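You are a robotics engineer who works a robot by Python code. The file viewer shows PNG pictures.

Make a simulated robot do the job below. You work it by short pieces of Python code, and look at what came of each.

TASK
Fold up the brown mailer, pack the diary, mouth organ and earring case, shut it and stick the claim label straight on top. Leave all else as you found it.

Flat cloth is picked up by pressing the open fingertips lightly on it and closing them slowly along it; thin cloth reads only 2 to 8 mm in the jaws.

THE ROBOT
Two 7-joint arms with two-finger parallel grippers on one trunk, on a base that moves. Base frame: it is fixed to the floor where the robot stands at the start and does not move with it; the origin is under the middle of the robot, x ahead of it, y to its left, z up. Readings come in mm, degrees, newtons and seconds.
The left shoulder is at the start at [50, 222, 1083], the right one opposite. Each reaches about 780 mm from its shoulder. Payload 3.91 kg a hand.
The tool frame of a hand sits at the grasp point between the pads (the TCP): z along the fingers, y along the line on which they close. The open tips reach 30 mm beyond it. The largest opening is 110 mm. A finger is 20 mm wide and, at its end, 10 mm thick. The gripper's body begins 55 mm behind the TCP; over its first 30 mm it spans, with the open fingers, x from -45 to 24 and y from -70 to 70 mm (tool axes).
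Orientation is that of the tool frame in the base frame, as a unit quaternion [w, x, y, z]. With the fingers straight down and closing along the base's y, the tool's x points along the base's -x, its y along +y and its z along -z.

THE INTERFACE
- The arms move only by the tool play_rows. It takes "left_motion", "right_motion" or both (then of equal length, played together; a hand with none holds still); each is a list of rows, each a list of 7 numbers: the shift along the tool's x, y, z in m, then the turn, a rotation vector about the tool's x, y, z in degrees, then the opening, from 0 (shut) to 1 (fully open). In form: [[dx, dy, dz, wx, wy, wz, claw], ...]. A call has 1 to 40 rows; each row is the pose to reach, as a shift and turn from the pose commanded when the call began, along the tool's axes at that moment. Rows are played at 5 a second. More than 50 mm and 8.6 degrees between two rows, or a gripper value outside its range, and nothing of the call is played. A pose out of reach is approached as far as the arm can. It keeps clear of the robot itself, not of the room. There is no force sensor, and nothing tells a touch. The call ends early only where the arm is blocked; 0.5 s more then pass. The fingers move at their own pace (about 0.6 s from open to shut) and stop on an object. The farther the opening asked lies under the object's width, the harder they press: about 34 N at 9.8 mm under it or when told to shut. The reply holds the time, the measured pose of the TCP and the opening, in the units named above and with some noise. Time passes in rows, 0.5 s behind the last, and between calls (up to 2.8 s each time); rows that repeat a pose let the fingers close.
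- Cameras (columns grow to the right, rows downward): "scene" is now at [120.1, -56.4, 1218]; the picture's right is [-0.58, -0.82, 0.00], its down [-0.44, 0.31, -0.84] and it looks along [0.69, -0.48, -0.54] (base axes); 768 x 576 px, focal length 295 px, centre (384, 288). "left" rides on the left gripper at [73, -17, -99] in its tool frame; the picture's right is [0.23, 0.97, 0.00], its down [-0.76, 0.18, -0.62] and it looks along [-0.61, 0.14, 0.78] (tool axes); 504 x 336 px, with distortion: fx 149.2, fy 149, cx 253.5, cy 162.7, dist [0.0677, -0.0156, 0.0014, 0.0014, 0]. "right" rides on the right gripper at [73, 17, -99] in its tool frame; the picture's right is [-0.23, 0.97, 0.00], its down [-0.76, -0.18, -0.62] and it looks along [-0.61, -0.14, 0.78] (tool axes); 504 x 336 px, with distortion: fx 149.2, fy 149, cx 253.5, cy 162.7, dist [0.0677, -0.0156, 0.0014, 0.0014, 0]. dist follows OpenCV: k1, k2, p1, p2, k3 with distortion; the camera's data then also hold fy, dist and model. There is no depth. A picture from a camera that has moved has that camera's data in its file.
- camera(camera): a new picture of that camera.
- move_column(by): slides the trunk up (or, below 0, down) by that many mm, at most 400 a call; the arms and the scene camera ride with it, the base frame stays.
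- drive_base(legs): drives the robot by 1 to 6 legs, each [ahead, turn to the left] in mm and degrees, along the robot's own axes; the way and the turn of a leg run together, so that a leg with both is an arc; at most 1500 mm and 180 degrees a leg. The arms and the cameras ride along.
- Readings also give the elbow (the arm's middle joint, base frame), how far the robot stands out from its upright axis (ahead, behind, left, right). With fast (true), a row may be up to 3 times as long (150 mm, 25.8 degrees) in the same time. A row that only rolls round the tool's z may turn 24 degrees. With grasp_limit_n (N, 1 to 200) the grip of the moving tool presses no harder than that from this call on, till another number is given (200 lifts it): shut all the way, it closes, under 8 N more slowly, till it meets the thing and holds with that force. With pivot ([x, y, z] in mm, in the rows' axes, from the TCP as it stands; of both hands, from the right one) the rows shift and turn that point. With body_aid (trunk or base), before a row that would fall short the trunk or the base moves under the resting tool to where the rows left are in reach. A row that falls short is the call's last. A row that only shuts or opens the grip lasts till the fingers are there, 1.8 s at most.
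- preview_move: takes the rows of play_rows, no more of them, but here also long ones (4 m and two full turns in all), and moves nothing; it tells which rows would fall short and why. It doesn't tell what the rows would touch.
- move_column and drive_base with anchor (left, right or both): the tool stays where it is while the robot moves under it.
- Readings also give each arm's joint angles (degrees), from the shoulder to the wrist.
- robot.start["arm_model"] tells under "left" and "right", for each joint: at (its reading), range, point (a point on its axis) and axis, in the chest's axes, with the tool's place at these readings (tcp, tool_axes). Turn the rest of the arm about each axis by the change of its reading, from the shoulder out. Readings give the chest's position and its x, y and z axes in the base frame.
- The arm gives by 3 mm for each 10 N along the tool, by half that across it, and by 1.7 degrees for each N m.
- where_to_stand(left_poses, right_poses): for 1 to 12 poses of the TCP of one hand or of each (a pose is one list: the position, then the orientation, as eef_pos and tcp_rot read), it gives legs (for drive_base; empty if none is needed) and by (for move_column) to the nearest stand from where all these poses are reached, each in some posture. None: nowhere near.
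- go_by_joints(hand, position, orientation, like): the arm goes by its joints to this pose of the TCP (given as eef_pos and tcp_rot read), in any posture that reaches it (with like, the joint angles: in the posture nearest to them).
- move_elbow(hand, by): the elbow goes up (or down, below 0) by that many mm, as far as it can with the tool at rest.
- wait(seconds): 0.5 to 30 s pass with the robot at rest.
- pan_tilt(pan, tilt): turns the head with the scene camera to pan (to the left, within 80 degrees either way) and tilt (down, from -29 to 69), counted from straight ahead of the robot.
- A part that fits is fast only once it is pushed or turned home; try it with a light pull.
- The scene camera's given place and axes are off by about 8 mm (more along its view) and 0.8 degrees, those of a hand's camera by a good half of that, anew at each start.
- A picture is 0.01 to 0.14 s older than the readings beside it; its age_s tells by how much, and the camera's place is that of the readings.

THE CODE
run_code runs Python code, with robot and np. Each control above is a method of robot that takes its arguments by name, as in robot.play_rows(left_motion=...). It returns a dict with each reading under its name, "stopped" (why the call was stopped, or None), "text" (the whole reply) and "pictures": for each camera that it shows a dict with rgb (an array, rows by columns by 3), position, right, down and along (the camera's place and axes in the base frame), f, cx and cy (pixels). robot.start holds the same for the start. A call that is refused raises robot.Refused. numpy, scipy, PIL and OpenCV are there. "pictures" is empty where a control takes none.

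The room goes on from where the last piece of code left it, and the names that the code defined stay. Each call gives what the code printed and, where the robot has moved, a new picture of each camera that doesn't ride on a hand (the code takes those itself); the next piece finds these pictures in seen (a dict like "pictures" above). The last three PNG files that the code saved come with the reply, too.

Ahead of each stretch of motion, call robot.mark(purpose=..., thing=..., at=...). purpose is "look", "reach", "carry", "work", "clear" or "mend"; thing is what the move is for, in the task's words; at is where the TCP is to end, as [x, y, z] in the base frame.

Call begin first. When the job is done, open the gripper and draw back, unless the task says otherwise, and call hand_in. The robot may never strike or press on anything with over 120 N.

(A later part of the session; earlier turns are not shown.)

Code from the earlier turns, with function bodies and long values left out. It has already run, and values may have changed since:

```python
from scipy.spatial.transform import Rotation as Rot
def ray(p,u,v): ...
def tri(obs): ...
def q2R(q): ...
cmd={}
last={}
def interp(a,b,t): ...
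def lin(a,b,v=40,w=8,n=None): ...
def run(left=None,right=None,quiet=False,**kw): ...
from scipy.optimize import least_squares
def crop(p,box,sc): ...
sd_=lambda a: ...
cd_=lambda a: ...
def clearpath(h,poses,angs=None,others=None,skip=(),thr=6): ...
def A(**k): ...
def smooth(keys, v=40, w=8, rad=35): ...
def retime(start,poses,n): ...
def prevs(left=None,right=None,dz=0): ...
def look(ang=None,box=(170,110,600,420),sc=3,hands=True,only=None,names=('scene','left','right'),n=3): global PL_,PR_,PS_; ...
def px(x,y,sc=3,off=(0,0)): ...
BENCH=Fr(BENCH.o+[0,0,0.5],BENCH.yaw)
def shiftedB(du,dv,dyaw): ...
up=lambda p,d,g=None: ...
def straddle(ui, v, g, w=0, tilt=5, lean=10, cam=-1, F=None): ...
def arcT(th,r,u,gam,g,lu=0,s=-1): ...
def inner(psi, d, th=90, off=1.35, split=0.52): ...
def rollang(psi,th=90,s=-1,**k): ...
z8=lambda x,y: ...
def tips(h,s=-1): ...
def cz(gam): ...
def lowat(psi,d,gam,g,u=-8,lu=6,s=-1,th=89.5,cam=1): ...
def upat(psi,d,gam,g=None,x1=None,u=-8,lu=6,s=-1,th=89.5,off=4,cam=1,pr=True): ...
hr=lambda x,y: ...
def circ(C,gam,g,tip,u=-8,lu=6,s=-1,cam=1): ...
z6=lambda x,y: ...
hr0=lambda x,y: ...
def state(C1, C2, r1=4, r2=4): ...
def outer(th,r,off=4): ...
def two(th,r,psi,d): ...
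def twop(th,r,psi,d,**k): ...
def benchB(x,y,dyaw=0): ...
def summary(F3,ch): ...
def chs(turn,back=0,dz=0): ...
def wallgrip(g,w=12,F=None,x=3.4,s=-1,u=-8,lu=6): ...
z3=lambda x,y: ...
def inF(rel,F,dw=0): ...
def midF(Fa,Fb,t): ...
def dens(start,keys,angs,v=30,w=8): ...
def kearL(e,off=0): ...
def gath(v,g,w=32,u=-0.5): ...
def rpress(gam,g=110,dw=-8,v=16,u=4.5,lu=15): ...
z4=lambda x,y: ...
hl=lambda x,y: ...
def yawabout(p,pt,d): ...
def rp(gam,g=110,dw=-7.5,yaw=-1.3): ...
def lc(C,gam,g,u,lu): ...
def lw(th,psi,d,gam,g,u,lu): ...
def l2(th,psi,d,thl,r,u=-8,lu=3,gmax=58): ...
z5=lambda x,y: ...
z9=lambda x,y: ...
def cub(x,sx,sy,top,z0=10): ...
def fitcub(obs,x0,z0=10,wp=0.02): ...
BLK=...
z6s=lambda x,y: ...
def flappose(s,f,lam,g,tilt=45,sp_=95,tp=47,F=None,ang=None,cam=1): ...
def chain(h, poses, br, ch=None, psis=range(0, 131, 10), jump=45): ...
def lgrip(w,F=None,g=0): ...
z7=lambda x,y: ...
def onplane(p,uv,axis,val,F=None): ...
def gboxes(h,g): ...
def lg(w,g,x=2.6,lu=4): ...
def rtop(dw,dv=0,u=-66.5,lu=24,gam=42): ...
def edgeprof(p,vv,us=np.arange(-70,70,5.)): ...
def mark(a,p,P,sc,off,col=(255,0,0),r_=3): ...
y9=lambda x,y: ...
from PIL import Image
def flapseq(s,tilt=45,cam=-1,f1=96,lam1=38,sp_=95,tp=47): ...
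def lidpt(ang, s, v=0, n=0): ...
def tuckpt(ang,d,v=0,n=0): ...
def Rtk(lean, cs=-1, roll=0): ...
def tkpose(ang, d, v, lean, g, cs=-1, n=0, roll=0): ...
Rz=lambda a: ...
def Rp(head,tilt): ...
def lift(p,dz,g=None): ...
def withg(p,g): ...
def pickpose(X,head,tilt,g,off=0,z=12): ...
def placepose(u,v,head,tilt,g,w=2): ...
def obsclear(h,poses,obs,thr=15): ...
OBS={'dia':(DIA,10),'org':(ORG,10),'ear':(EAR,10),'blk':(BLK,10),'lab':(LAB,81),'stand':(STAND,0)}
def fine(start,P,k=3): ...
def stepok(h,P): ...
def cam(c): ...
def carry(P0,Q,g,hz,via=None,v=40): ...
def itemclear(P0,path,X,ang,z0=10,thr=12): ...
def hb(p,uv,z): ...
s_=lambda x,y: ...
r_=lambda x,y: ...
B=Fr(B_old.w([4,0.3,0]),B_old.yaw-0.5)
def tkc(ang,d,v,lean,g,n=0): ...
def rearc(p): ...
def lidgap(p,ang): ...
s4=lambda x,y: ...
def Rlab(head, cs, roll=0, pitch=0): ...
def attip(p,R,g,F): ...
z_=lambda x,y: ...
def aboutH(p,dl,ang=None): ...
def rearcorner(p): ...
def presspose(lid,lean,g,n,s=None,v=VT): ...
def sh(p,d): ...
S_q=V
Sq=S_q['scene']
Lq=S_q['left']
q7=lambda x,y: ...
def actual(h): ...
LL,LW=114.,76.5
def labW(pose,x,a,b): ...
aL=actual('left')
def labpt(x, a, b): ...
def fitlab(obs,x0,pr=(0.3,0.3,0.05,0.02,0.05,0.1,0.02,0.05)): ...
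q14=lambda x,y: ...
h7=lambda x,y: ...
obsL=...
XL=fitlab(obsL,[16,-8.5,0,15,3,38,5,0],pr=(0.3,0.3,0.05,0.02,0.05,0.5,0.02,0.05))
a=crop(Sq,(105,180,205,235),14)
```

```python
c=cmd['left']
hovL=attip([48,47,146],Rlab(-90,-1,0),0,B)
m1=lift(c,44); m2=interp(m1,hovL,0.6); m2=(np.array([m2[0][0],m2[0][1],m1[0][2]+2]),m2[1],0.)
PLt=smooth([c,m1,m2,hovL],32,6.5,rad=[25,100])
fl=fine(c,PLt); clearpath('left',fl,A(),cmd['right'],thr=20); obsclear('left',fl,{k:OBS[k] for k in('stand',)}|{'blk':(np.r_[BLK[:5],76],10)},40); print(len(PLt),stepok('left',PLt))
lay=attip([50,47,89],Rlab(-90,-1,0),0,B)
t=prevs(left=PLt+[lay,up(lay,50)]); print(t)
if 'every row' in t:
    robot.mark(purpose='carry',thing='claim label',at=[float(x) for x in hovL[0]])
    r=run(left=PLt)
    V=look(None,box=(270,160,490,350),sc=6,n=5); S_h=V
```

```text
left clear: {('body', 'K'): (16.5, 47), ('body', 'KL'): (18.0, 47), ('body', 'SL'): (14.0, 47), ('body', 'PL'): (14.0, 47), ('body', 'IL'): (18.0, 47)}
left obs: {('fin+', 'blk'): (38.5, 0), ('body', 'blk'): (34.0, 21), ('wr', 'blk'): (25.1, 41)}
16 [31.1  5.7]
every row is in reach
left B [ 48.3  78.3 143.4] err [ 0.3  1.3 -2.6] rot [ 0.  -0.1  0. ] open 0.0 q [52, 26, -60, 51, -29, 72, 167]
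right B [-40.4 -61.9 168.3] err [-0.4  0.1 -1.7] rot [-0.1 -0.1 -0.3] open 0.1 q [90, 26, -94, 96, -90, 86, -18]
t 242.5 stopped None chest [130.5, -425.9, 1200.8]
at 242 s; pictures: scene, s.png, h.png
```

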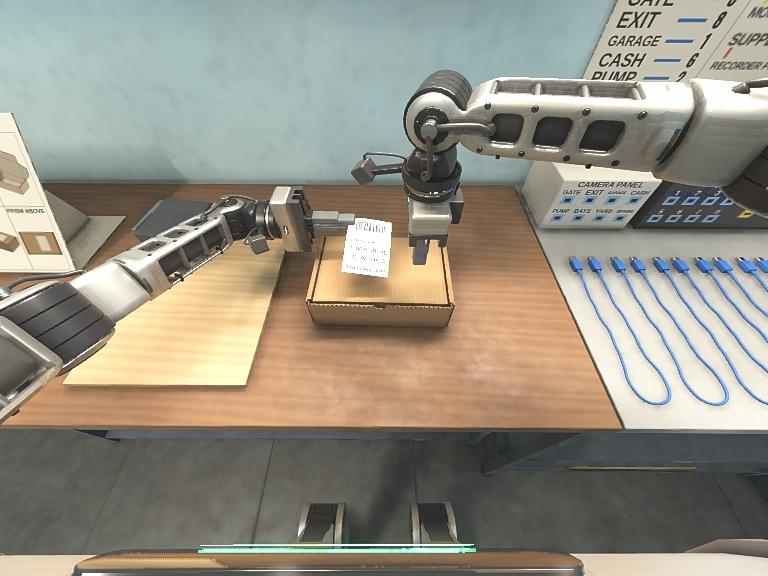

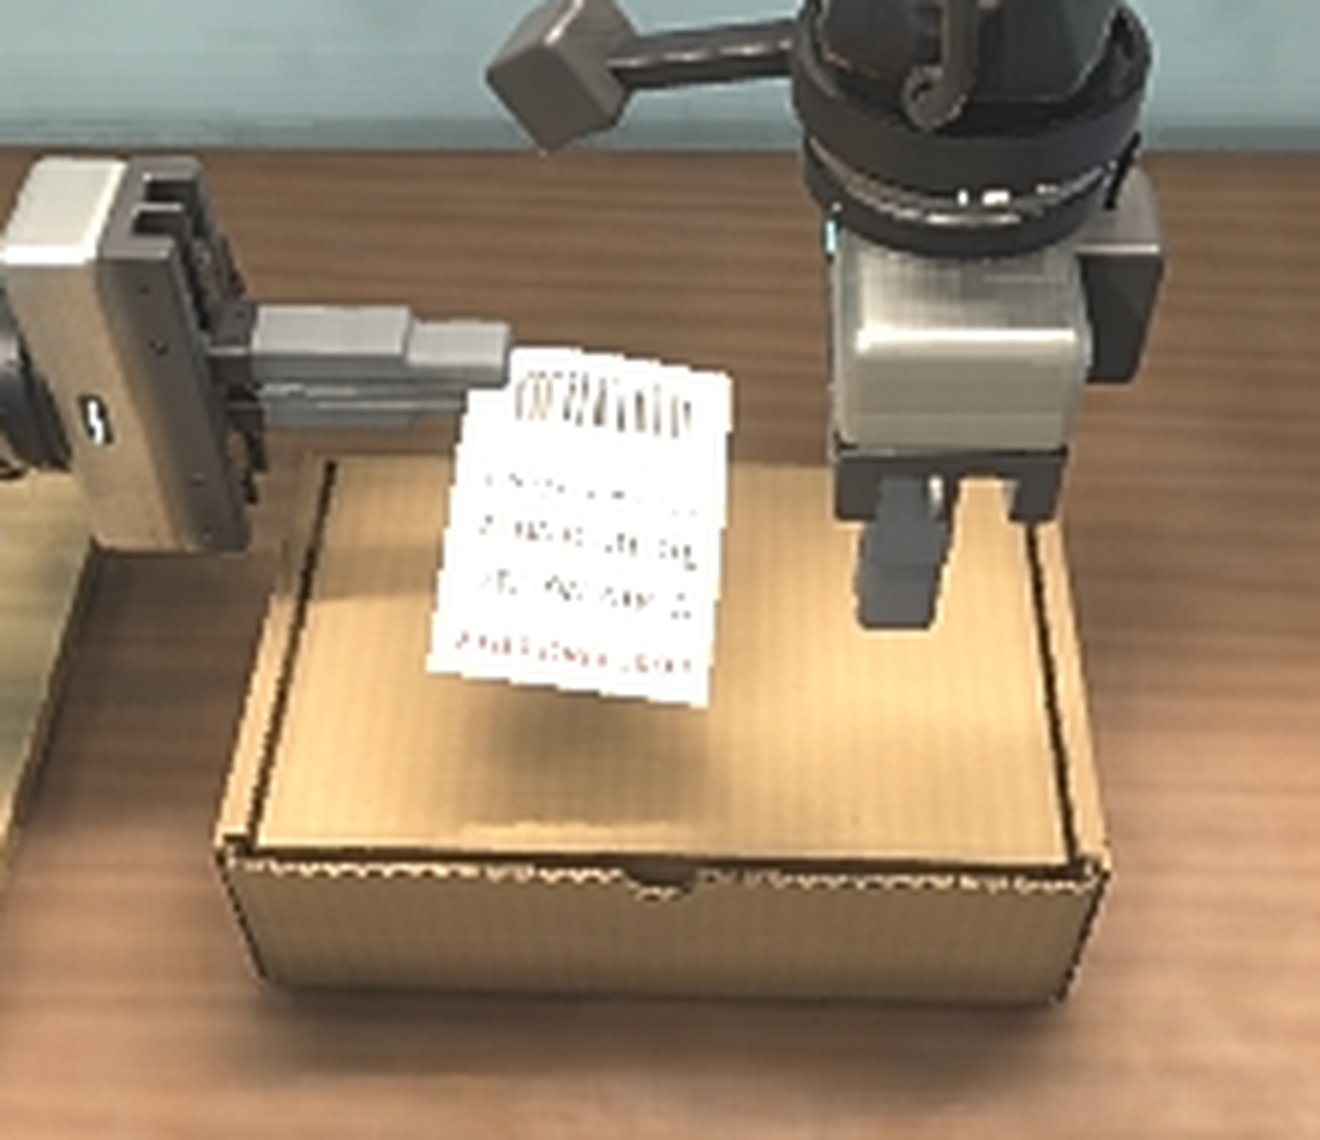

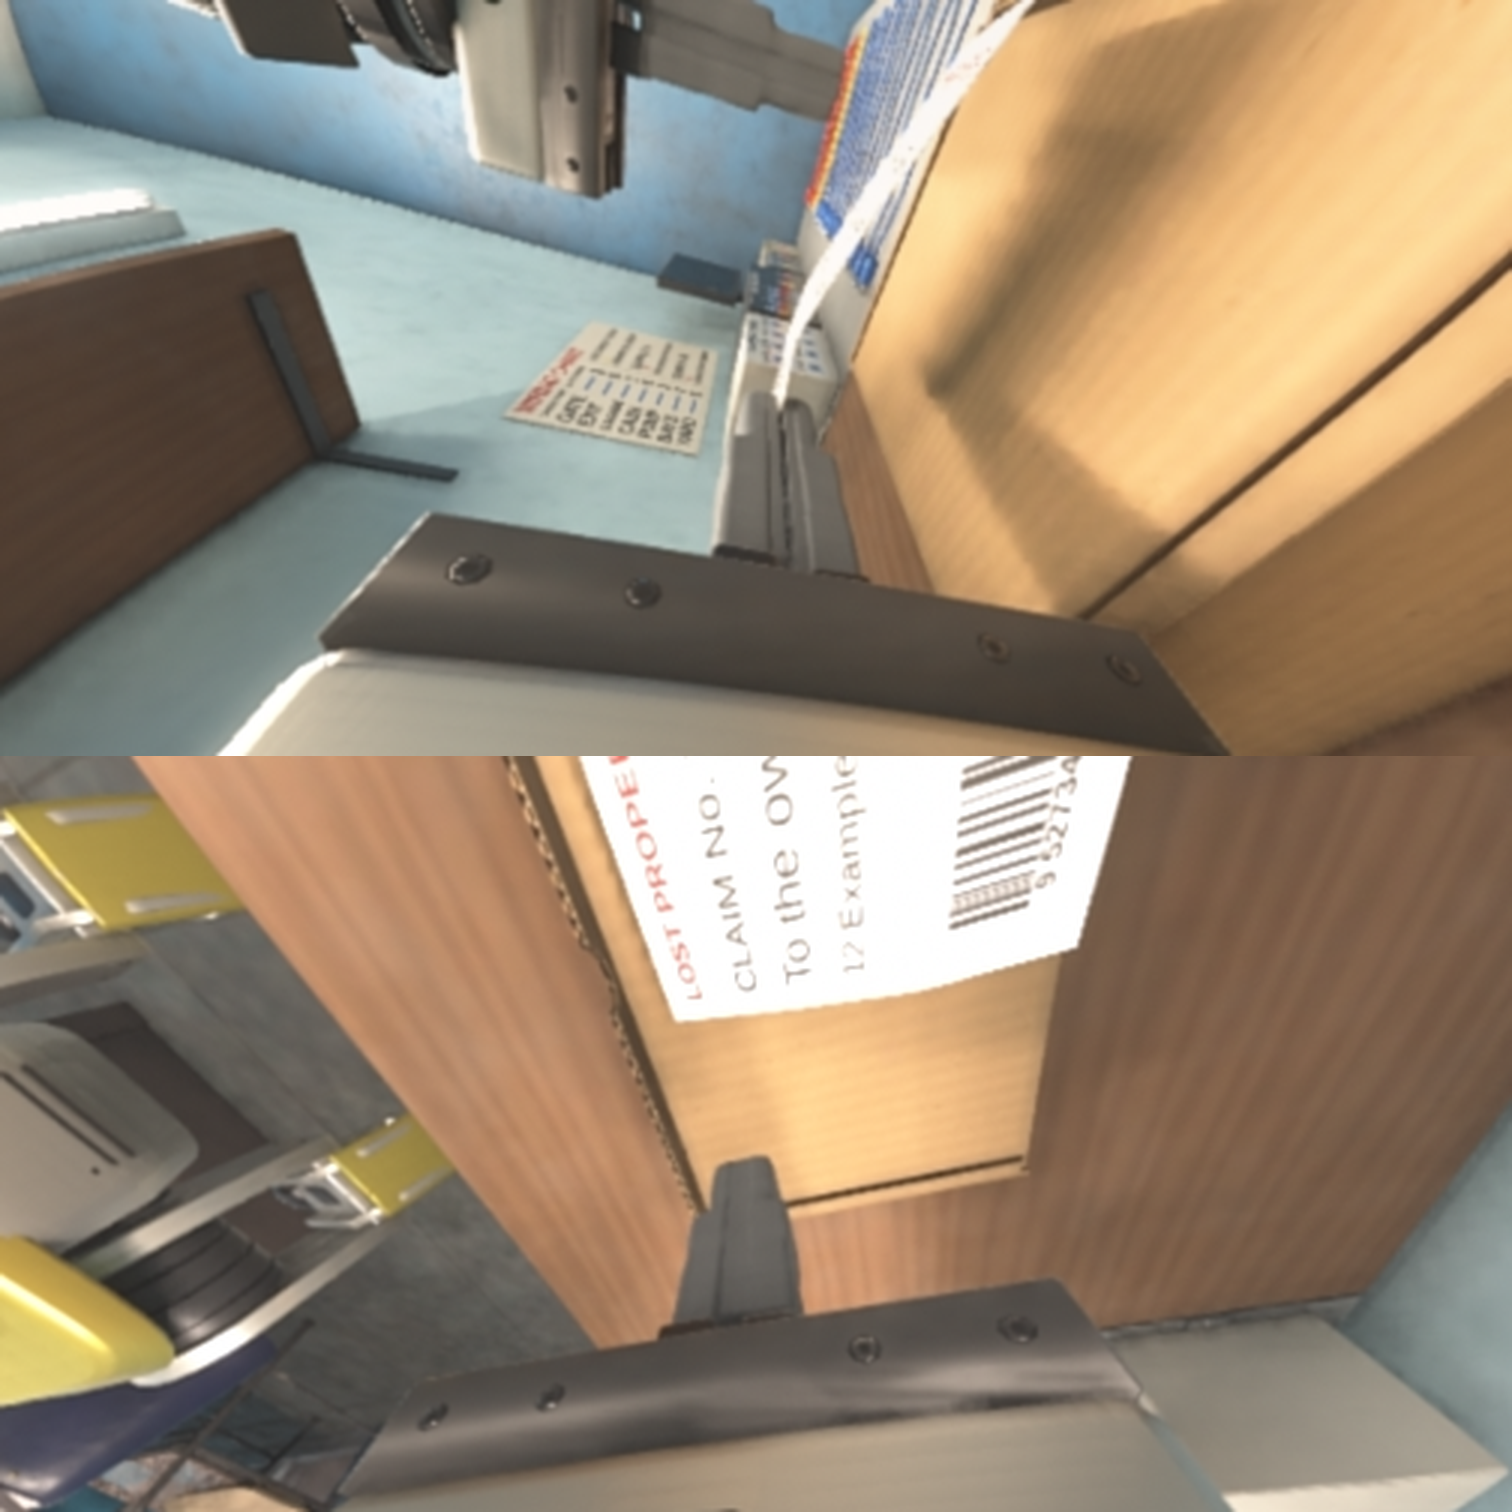

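```python
Sh,Lh,Rh=S_h['scene'],S_h['left'],S_h['right']; s6=lambda x,y:px(x,y,6,(270,160)); aL=actual('left')
obsL=[(Sh,aL,s6(429,669),(LL,0)),(Sh,aL,s6(706,706),(LL,LW)),(Sh,aL,s6(731,373),(0,LW)),(Sh,aL,s6(520,347),(0,0),(0,LW)),(Sh,aL,s6(468,395),(0,0),(30,0)),(Sh,aL,s6(448,530),(42,0),(70,0)),
 (Rh,aL,px(676,265),(LL,LW)),(Rh,aL,px(1077,190),(0,LW)),(Rh,aL,px(584,2),(LL,0),(LL,LW)),(Rh,aL,px(1131,2),(0,0),(0,LW)),(Rh,aL,px(920,233),(38,LW)),(Rh,aL,px(790,254),(76,LW),(LL,LW)),
 (Lh,aL,px(1030,8),(80,0),(LL,0)),(Lh,aL,px(860,240),(42,0),(70,0)),(Lh,aL,px(786,335),(0,LW),(30,LW))]
XL=fitlab(obsL,XL,pr=(0.2,0.2,0.05,0.02,0.05,0.5,0.02,0.05))
for b_ in(0,LW): print([B.l(labW(aL,XL,s_,b_)).round(1).tolist() for s_ in(0,38,76,LL)])
W=76.3
for nm,p,q in(('S front L',Sh,s6(258,843)),('S front R',Sh,s6(1067,864)),('S back L',Sh,s6(338,459)),('S back',Sh,s6(800,465)),('S gapL b',Sh,s6(330,468)),('S gapL f',Sh,s6(257,830)),('S gapR b',Sh,s6(1031,525)),('S gapR f',Sh,s6(1070,850)),
  ('S wallL b',Sh,s6(302,458)),('S wallL f',Sh,s6(217,838)),
  ('R front1',Rh,px(545,2)),('R front2',Rh,px(706,445)),('R back1',Rh,px(1059,205)),('R back2',Rh,px(1029,390)),('R gap b',Rh,px(1018,403)),('R gap f',Rh,px(790,448)),('L gap f',Lh,px(1505,257)),('L gap b',Lh,px(1090,612)),('L wall f',Lh,px(1508,335)),('L wall b',Lh,px(1145,630))):
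    print(nm,onplane(p,q,2,W).round(1))
```

```text
[18.8 -8.5  1.4 17.3  9.  38.9  5.8 -2.6] res [ 0.3  0.5 -1.9 -0.2 -0.1  0.4 -0.6 -0.5 -0.8  0.8  1.1  0.5 -0.4 -0.3 -0.4  0.7 -0.3  1.  -1.5 -0.4 -2.2]
[[56.8, 59.3, 143.6], [18.9, 60.0, 145.2], [-17.9, 61.9, 135.9], [-52.6, 64.2, 120.7]]
[[55.1, -16.8, 135.8], [17.1, -16.0, 137.5], [-19.6, -14.2, 128.1], [-54.4, -11.9, 112.9]]
S front L [-79.8 114.   76.3]
S front R [ -81.3 -113.7   76.3]
S back L [ 79.  114.3  76.3]
S back [ 80.1 -41.5  76.3]
S gapL b [ 74.5 116.3  76.3]
S gapL f [-75.3 115.1  76.3]
S gapR b [  53.5 -116.6   76.3]
S gapR f [ -76.5 -115.1   76.3]
S wallL b [ 79.2 126.5  76.3]
S wallL f [-78.4 125.9  76.3]
R front1 [-73.2  54.9  76.3]
R front2 [ -75.8 -101.7   76.3]
R back1 [ 81.1 -33.7  76.3]
R back2 [  81.3 -108.8   76.3]
R gap b [  77.2 -114.8   76.3]
R gap f [ -33.7 -113.9   76.3]
L gap f [-32.  117.6  76.3]
L gap b [ 39.5 117.3  76.3]
L wall f [-24.9 124.6  76.3]
L wall b [ 32.3 126.4  76.3]
at 242 s; pictures: none, as the robot has not moved
```

```python
def pl_(p,a,b): 
    n=np.cross(ray(p,*a)[1],ray(p,*b)[1]); return n/np.linalg.norm(n)
def yawof(d): d=B.R.inv().apply(d); d=d/np.linalg.norm(d)*np.sign(d[1]); return round(float(np.degrees(np.arctan2(-d[0],d[1]))),2),round(float(np.degrees(np.arcsin(d[2]))),1)
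print('far end',yawof(np.cross(pl_(Rh,px(676,265),px(584,2)),pl_(Sh,s6(429,669),s6(706,706)))))
print('near end',yawof(np.cross(pl_(Rh,px(1077,190),px(1131,2)),pl_(Sh,s6(520,347),s6(731,373)))))
print('lid front',yawof(np.cross(pl_(Rh,px(545,2),px(706,445)),pl_(Sh,s6(258,843),s6(1067,864)))))
print('lid back',yawof(np.cross(pl_(Rh,px(1059,205),px(1029,390)),pl_(Sh,s6(338,459),s6(800,465)))))
for a_,b_ in(((706,706),(676,265)),((731,373),(1077,190))):
    X,e=tri([(Sh,*s6(*a_)),(Rh,*px(*b_))]); print(B.l(X).round(1),e.round(1))
layL=attip([49.5,46,96.5],Rlab(-89.2,-1,0),0,B)
c=cmd['left']; PLt=[interp(c,layL,t) for t in(0.3,0.6,0.8,0.92,1,1)]
Rh1=attip([-37,19,104],Rtk(0,1),0,B); r0=cmd['right']
PRt=[r0,r0]+retime(r0,smooth([r0,attip([-38,-5,128],Rtk(0,1),0,B),Rh1],10,3,rad=30),4)
clearpath('left',PLt,A(),PRt,thr=12); print(prevs(PLt+[up(layL,60)],PRt+[attip([-37,19,71],Rtk(0,1),0,B)]))
```

```text
far end (-0.86, 9.0)
near end (-4.56, 3.9)
lid front (-0.78, -0.6)
lid back (-0.1, -0.5)
[-53.8 -11.9 109.3] [0.2 0.2]
[ 54.9 -16.6 135.5] [0.6 0.6]
left clear: {('body', 'K'): (10.4, 5), ('body', 'KL'): (6.8, 4), ('body', 'SL'): (4.8, 4), ('body', 'PL'): (4.8, 4), ('body', 'IL'): (11.3, 4), ('bulge', 'K'): (10.7, 5), ('fin+', 'lid'): (5.0, 5), ('fin+', 'SL'): (5.5, 4), ('bulge', 'SL'): (8.7, 5), ('fin+', 'PL'): (5.5, 4), ('bulge', 'PL'): (8.7, 5), ('fin+', 'IL'): (5.5, 4), ('fin+', 'DL'): (5.0, 5), ('tip+', 'lid'): (10.0, 5), ('fin+', 'KL'): (9.9, 4), ('bulge', 'KL'): (11.5, 4)}
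every row is in reach
at 242 s; pictures: scene
```

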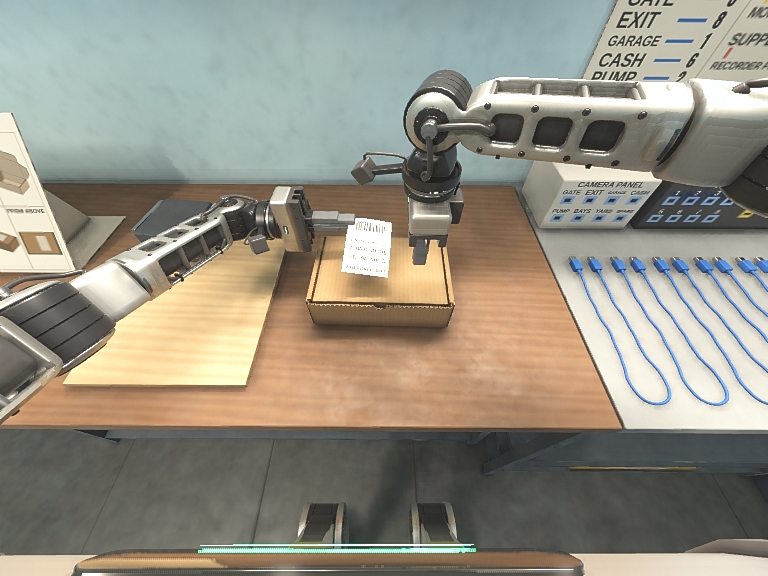

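```python
robot.mark(purpose='carry',thing='claim label',at=[float(x) for x in layL[0]])
r=run(PLt,PRt)
V=look(None,box=(270,190,490,350),sc=6,n=5); S_y=V
```

```text
left B [48.4 77.1 94.8] err [-0.7  1.1 -1.7] rot [-0.1 -0.1  0. ] open 0.0 q [50, 20, -60, 38, -29, 77, 159]
right B [-37.3  19.2 132.9] err [-0.3  0.2 -1.1] rot [-0.1 -0.1 -0.3] open 0.1 q [86, 10, -96, 83, -93, 83, -16]
t 244.7 stopped None chest [130.6, -426.2, 1200.8]
at 245 s; pictures: scene, s.png, h.png
```

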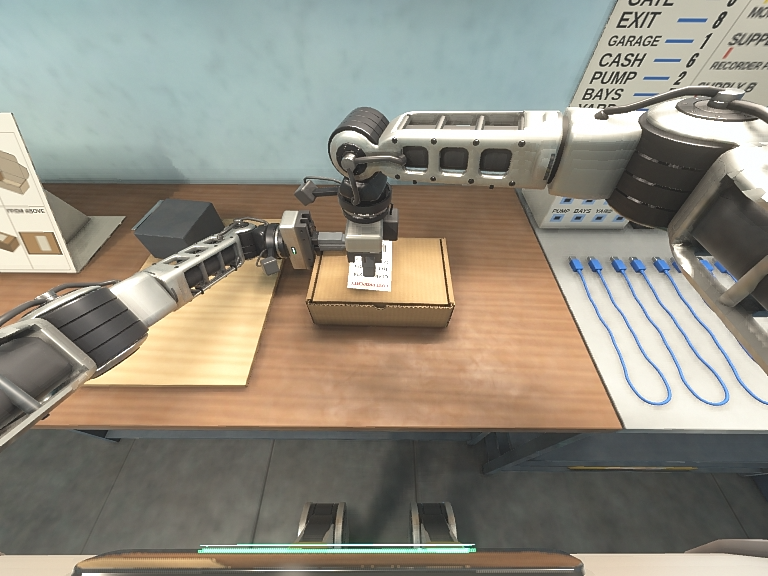

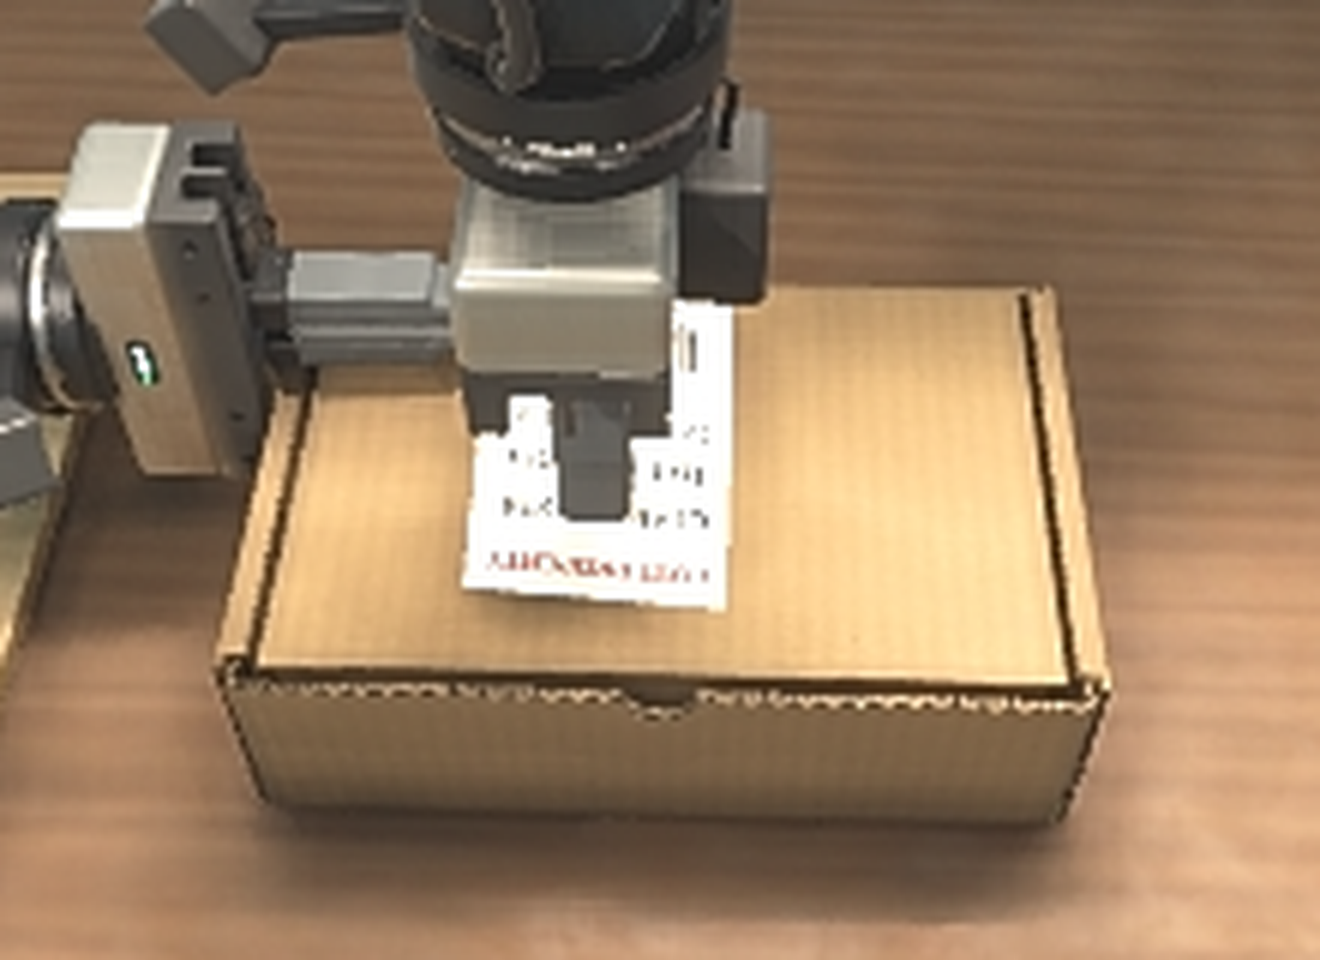

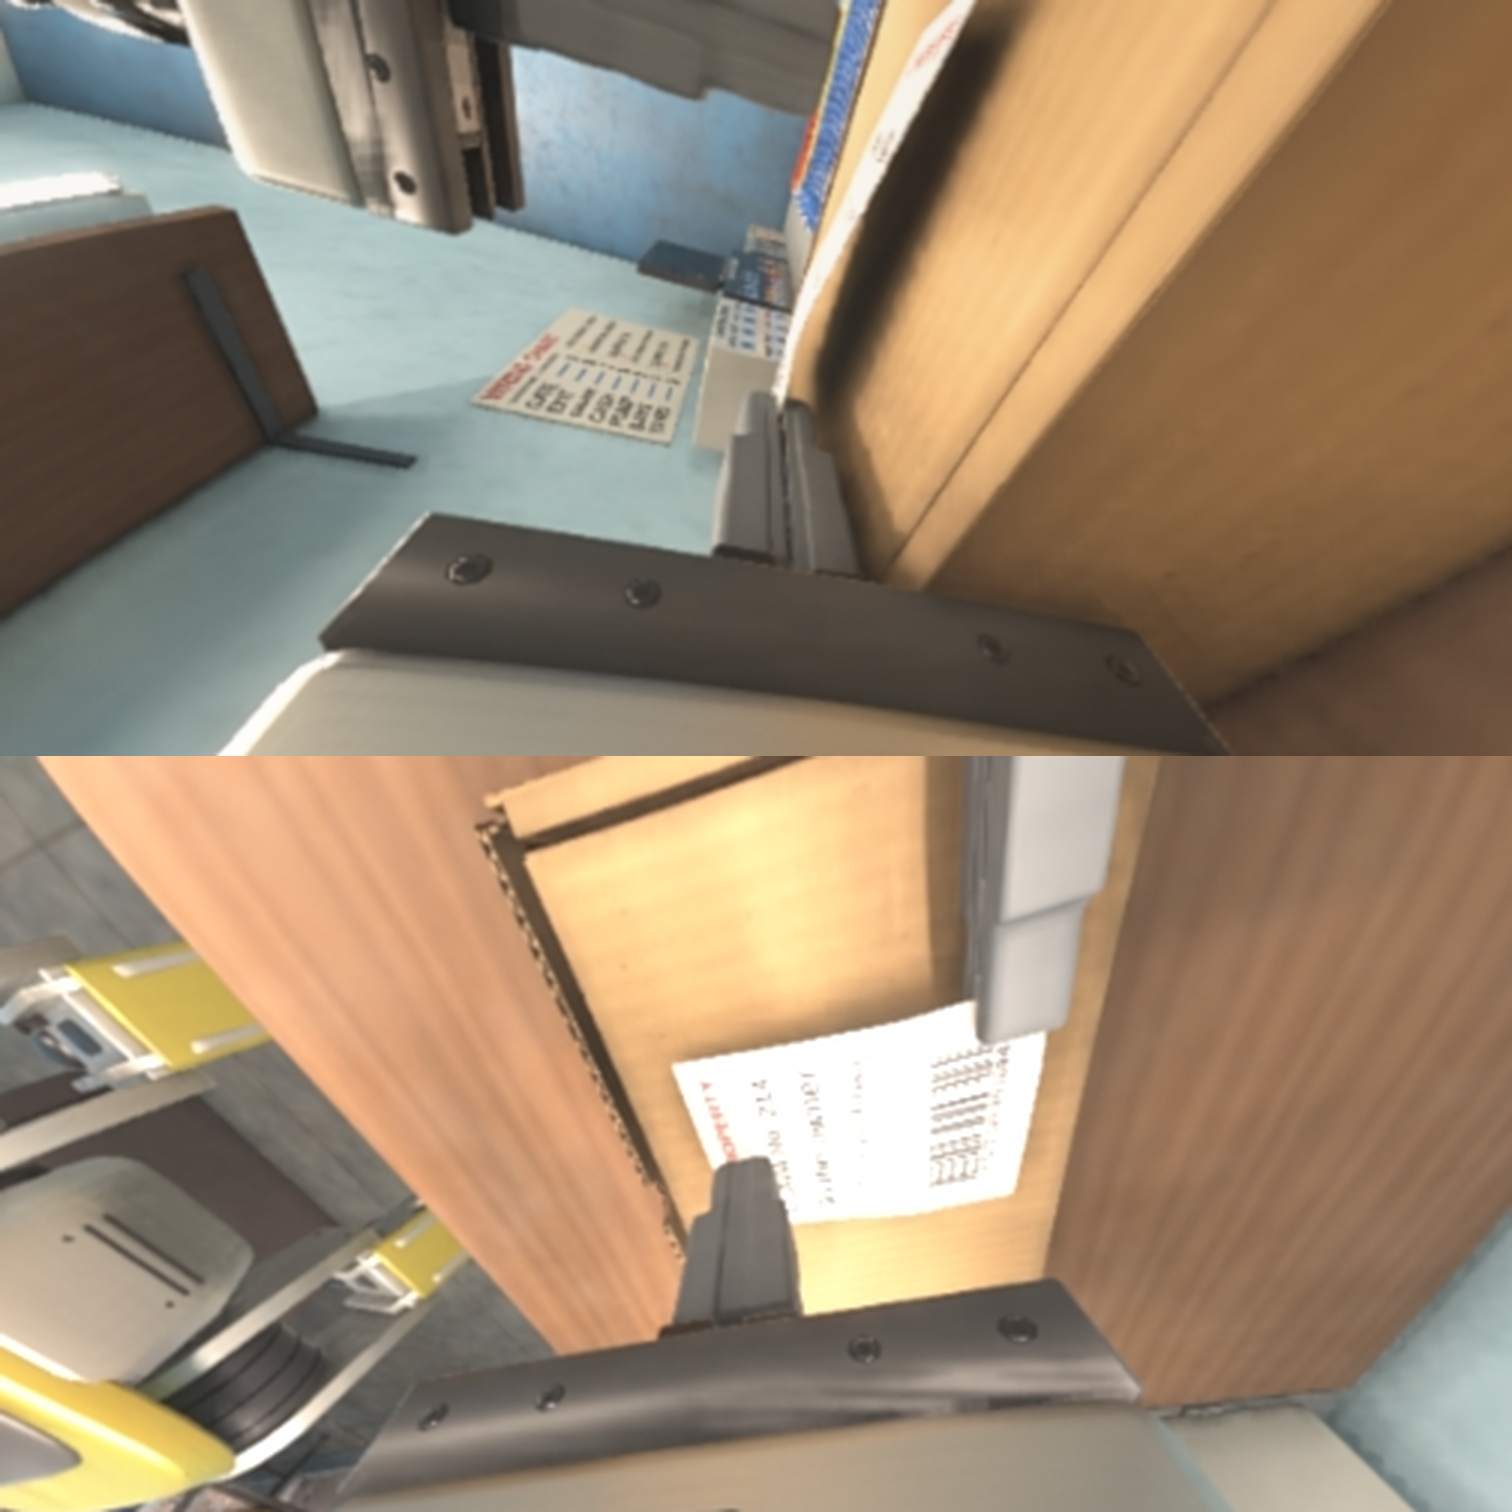

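```python
Sy,Ly,Ry=S_y['scene'],S_y['left'],S_y['right']; s6=lambda x,y:px(x,y,6,(270,190)); aL=actual('left')
obsL=[(Sy,aL,s6(464,586),(LL,0)),(Sy,aL,s6(722,608),(LL,LW)),(Sy,aL,s6(731,315),(0,LW),(30,LW)),(Sy,aL,s6(728,480),(42,LW),(70,LW)),(Sy,aL,s6(475,445),(42,0),(70,0)),
 (Ry,aL,px(673,308),(LL,0)),(Ry,aL,px(1013,436),(0,LW)),(Ry,aL,px(1045,280),(0,0),(0,LW)),(Ry,aL,px(965,247),(0,0),(30,0)),(Ry,aL,px(800,287),(42,0),(70,0)),(Ry,aL,px(850,462),(42,LW),(70,LW)),(Ry,aL,px(712,408),(LL,0),(LL,LW)),
 (Ly,aL,px(970,10),(80,0),(LL,0)),(Ly,aL,px(850,235),(42,0),(70,0))]
XL2=fitlab(obsL,XL,pr=(0.2,0.2,0.05,0.02,0.05,0.5,0.02,0.05))
C_={(s_,b_):B.l(labW(aL,XL2,s_,b_)) for b_ in(0,LW) for s_ in(0,38,76,LL)}
for b_ in(0,LW): print([C_[s_,b_].round(1).tolist() for s_ in(0,38,76,LL)])
print('far end',yawof(np.cross(pl_(Ry,px(673,308),px(712,408)),pl_(Sy,s6(464,586),s6(722,608)))))
print('lid front',yawof(np.cross(pl_(Ry,px(524,100),px(688,490)),pl_(Sy,s6(258,664),s6(1067,684)))))
print('lid back',yawof(np.cross(pl_(Ry,px(1160,5),px(1046,520)),pl_(Sy,s6(775,285),s6(1015,289)))))
X,e=tri([(Sy,*s6(258,664)),(Ry,*px(524,100))]); print('lid corner',B.l(X).round(1),e.round(1))
```

```text
[19.4 -8.9  0.4 10.4  3.2 38.9  6.9 -1.1] res [ 0.   0.8  0.2 -0.6 -0.1  0.2  0.3 -0.   0.1 -0.1  0.   0.2  0.  -0.3  0.1  0.1  0.   0.1]
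[[57.6, 57.7, 95.3], [19.6, 57.3, 95.9], [-17.9, 57.7, 89.8], [-55.0, 58.4, 81.5]]
[[58.2, -18.3, 86.2], [20.2, -18.7, 86.9], [-17.3, -18.3, 80.8], [-54.3, -17.6, 72.5]]
far end (0.21, 6.4)
lid front (-0.99, -1.0)
lid back (0.51, 0.4)
lid corner [-77.  115.4  71.7] [0.2 0.2]
at 245 s; pictures: none, as the robot has not moved
```

```python
def rp(u,w,v=20): return attip([u,v,w],Rtk(0,1),0,B)
robot.mark(purpose='work',thing='claim label',at=[float(x) for x in rp(-36,70.5)[0]])
r=run(right=[rp(-36.5,89),rp(-36,77),rp(-36,72),rp(-36,70.5)])
V=look(None,box=(270,190,490,350),sc=6,n=3); S_z=V
```

```text
left B [46.7 75.5 94.9] err [-2.4 -0.5 -1.6] rot [ 0.1 -0.1 -0.1] open 0.0 q [50, 20, -60, 39, -29, 77, 159]
right B [-36.8  20.9 102. ] err [-0.8  0.9  1.5] rot [-0.  -0.4 -0.3] open 0.1 q [83, 10, -98, 81, -96, 80, -16]
t 245.8 stopped None chest [130.1, -426.1, 1200.8]
at 246 s; pictures: scene, s.png, h.png
```

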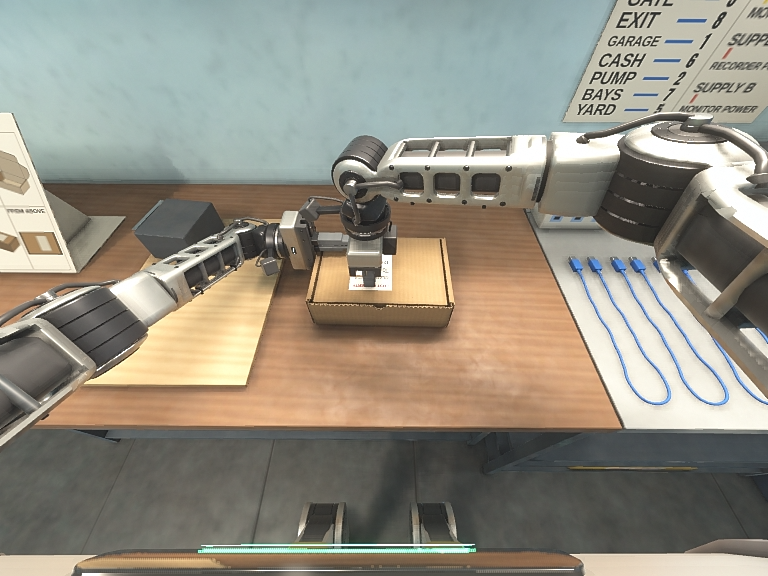

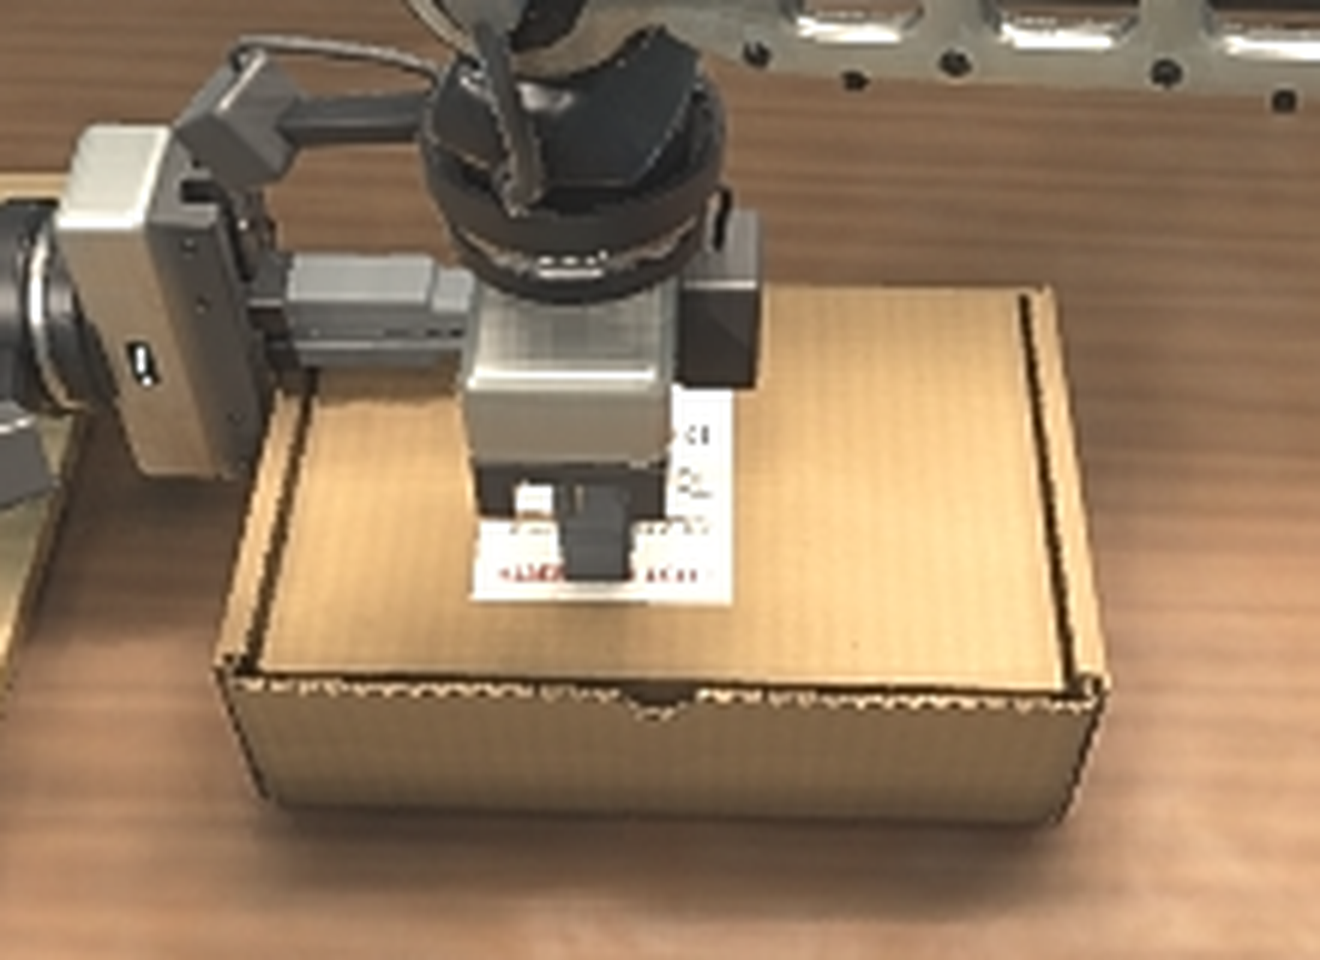

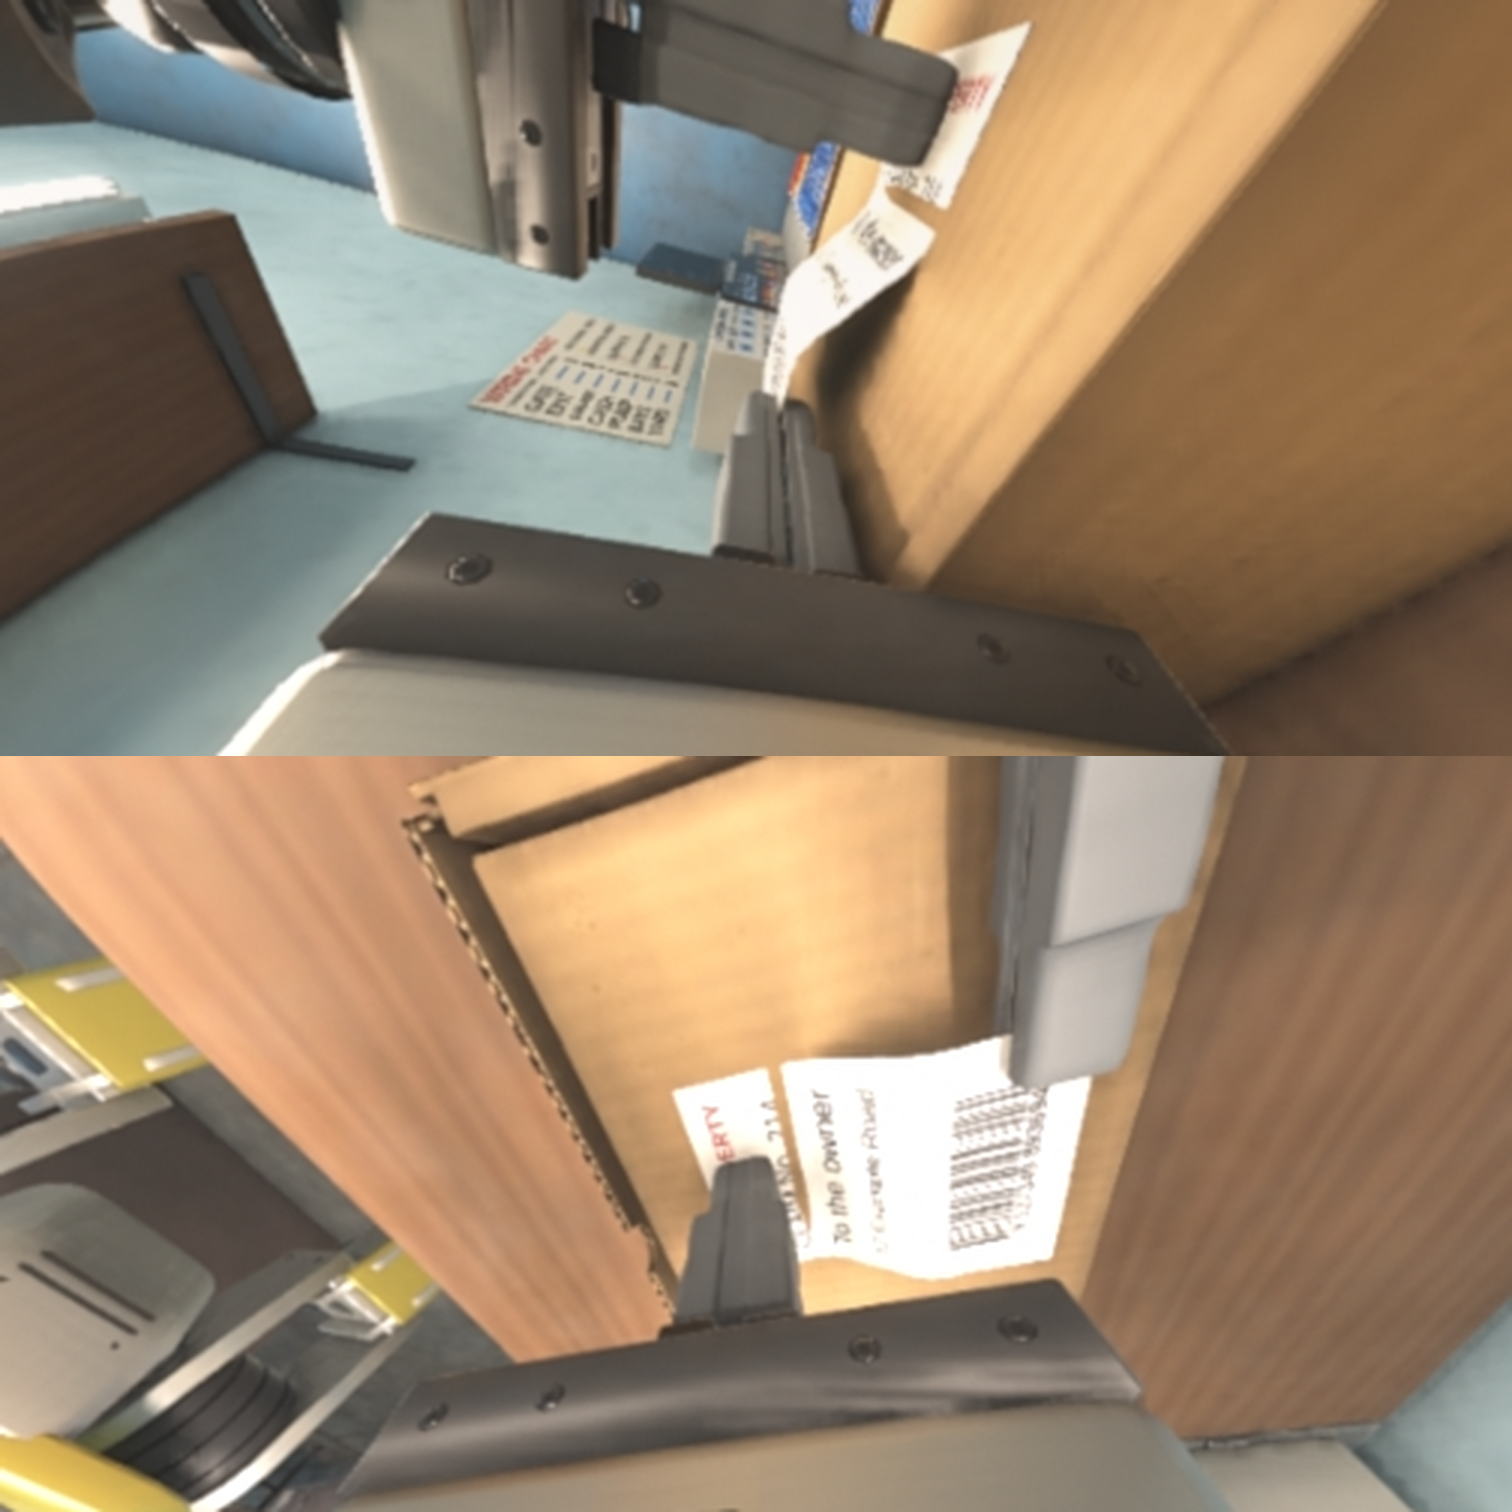

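```python
c=cmd['left']
o1=(c[0]+B.R.apply([-1.5,0,3]),c[1],7.); o2=(c[0]+B.R.apply([-2,2,5]),c[1],10.)
o3=(c[0]+B.R.apply([-2,16,5.5]),c[1],10.); o4=(c[0]+B.R.apply([-4,38,12]),c[1],14.)
restL=attip([5,165,175],Rlab(-80,-1,0,12),40,B)
PLt=[o1,o2,o3,o4]+lin(o4,restL,n=4)
fl=fine(c,PLt); clearpath('left',fl,A(),cmd['right'],thr=8); obsclear('left',fl,{'blk':(np.r_[BLK[:5],76],10)},40); print(stepok('left',PLt))
t=prevs(left=PLt); print(t)
if 'every row' in t:
    robot.mark(purpose='clear',thing='claim label',at=[float(x) for x in restL[0]])
    r=run(left=PLt)
    V=look(None,box=(270,190,490,350),sc=6,n=4); S_z=V
```

```text
left clear: {('fin+', 'lid'): (4.5, 2), ('body', 'KL'): (6.8, 0), ('fin+', 'SL'): (5.0, 2), ('body', 'SL'): (4.8, 0), ('fin+', 'PL'): (5.0, 2), ('body', 'PL'): (4.8, 0), ('fin+', 'IL'): (5.0, 2), ('fin+', 'DL'): (4.5, 2), ('tip-', 'o_cam'): (11.6, 19)}
left obs: {('wr', 'blk'): (19.1, 15)}
[29.3  3.8]
every row is in reach
left B [ -0.9 194.3 180.7] err [-0.8  0.4 -0.5] rot [ 0.1  0.1 -0. ] open 40.2 q [57, 58, -73, 83, -22, 56, 173]
right B [-35.6  21.4 102.2] err [0.4 1.4 1.7] rot [ 0.1 -0.3 -0.3] open 0.1 q [83, 10, -98, 81, -95, 80, -16]
t 248.5 stopped None chest [130.5, -426.5, 1200.3]
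at 249 s; pictures: scene, s.png, h.png
```

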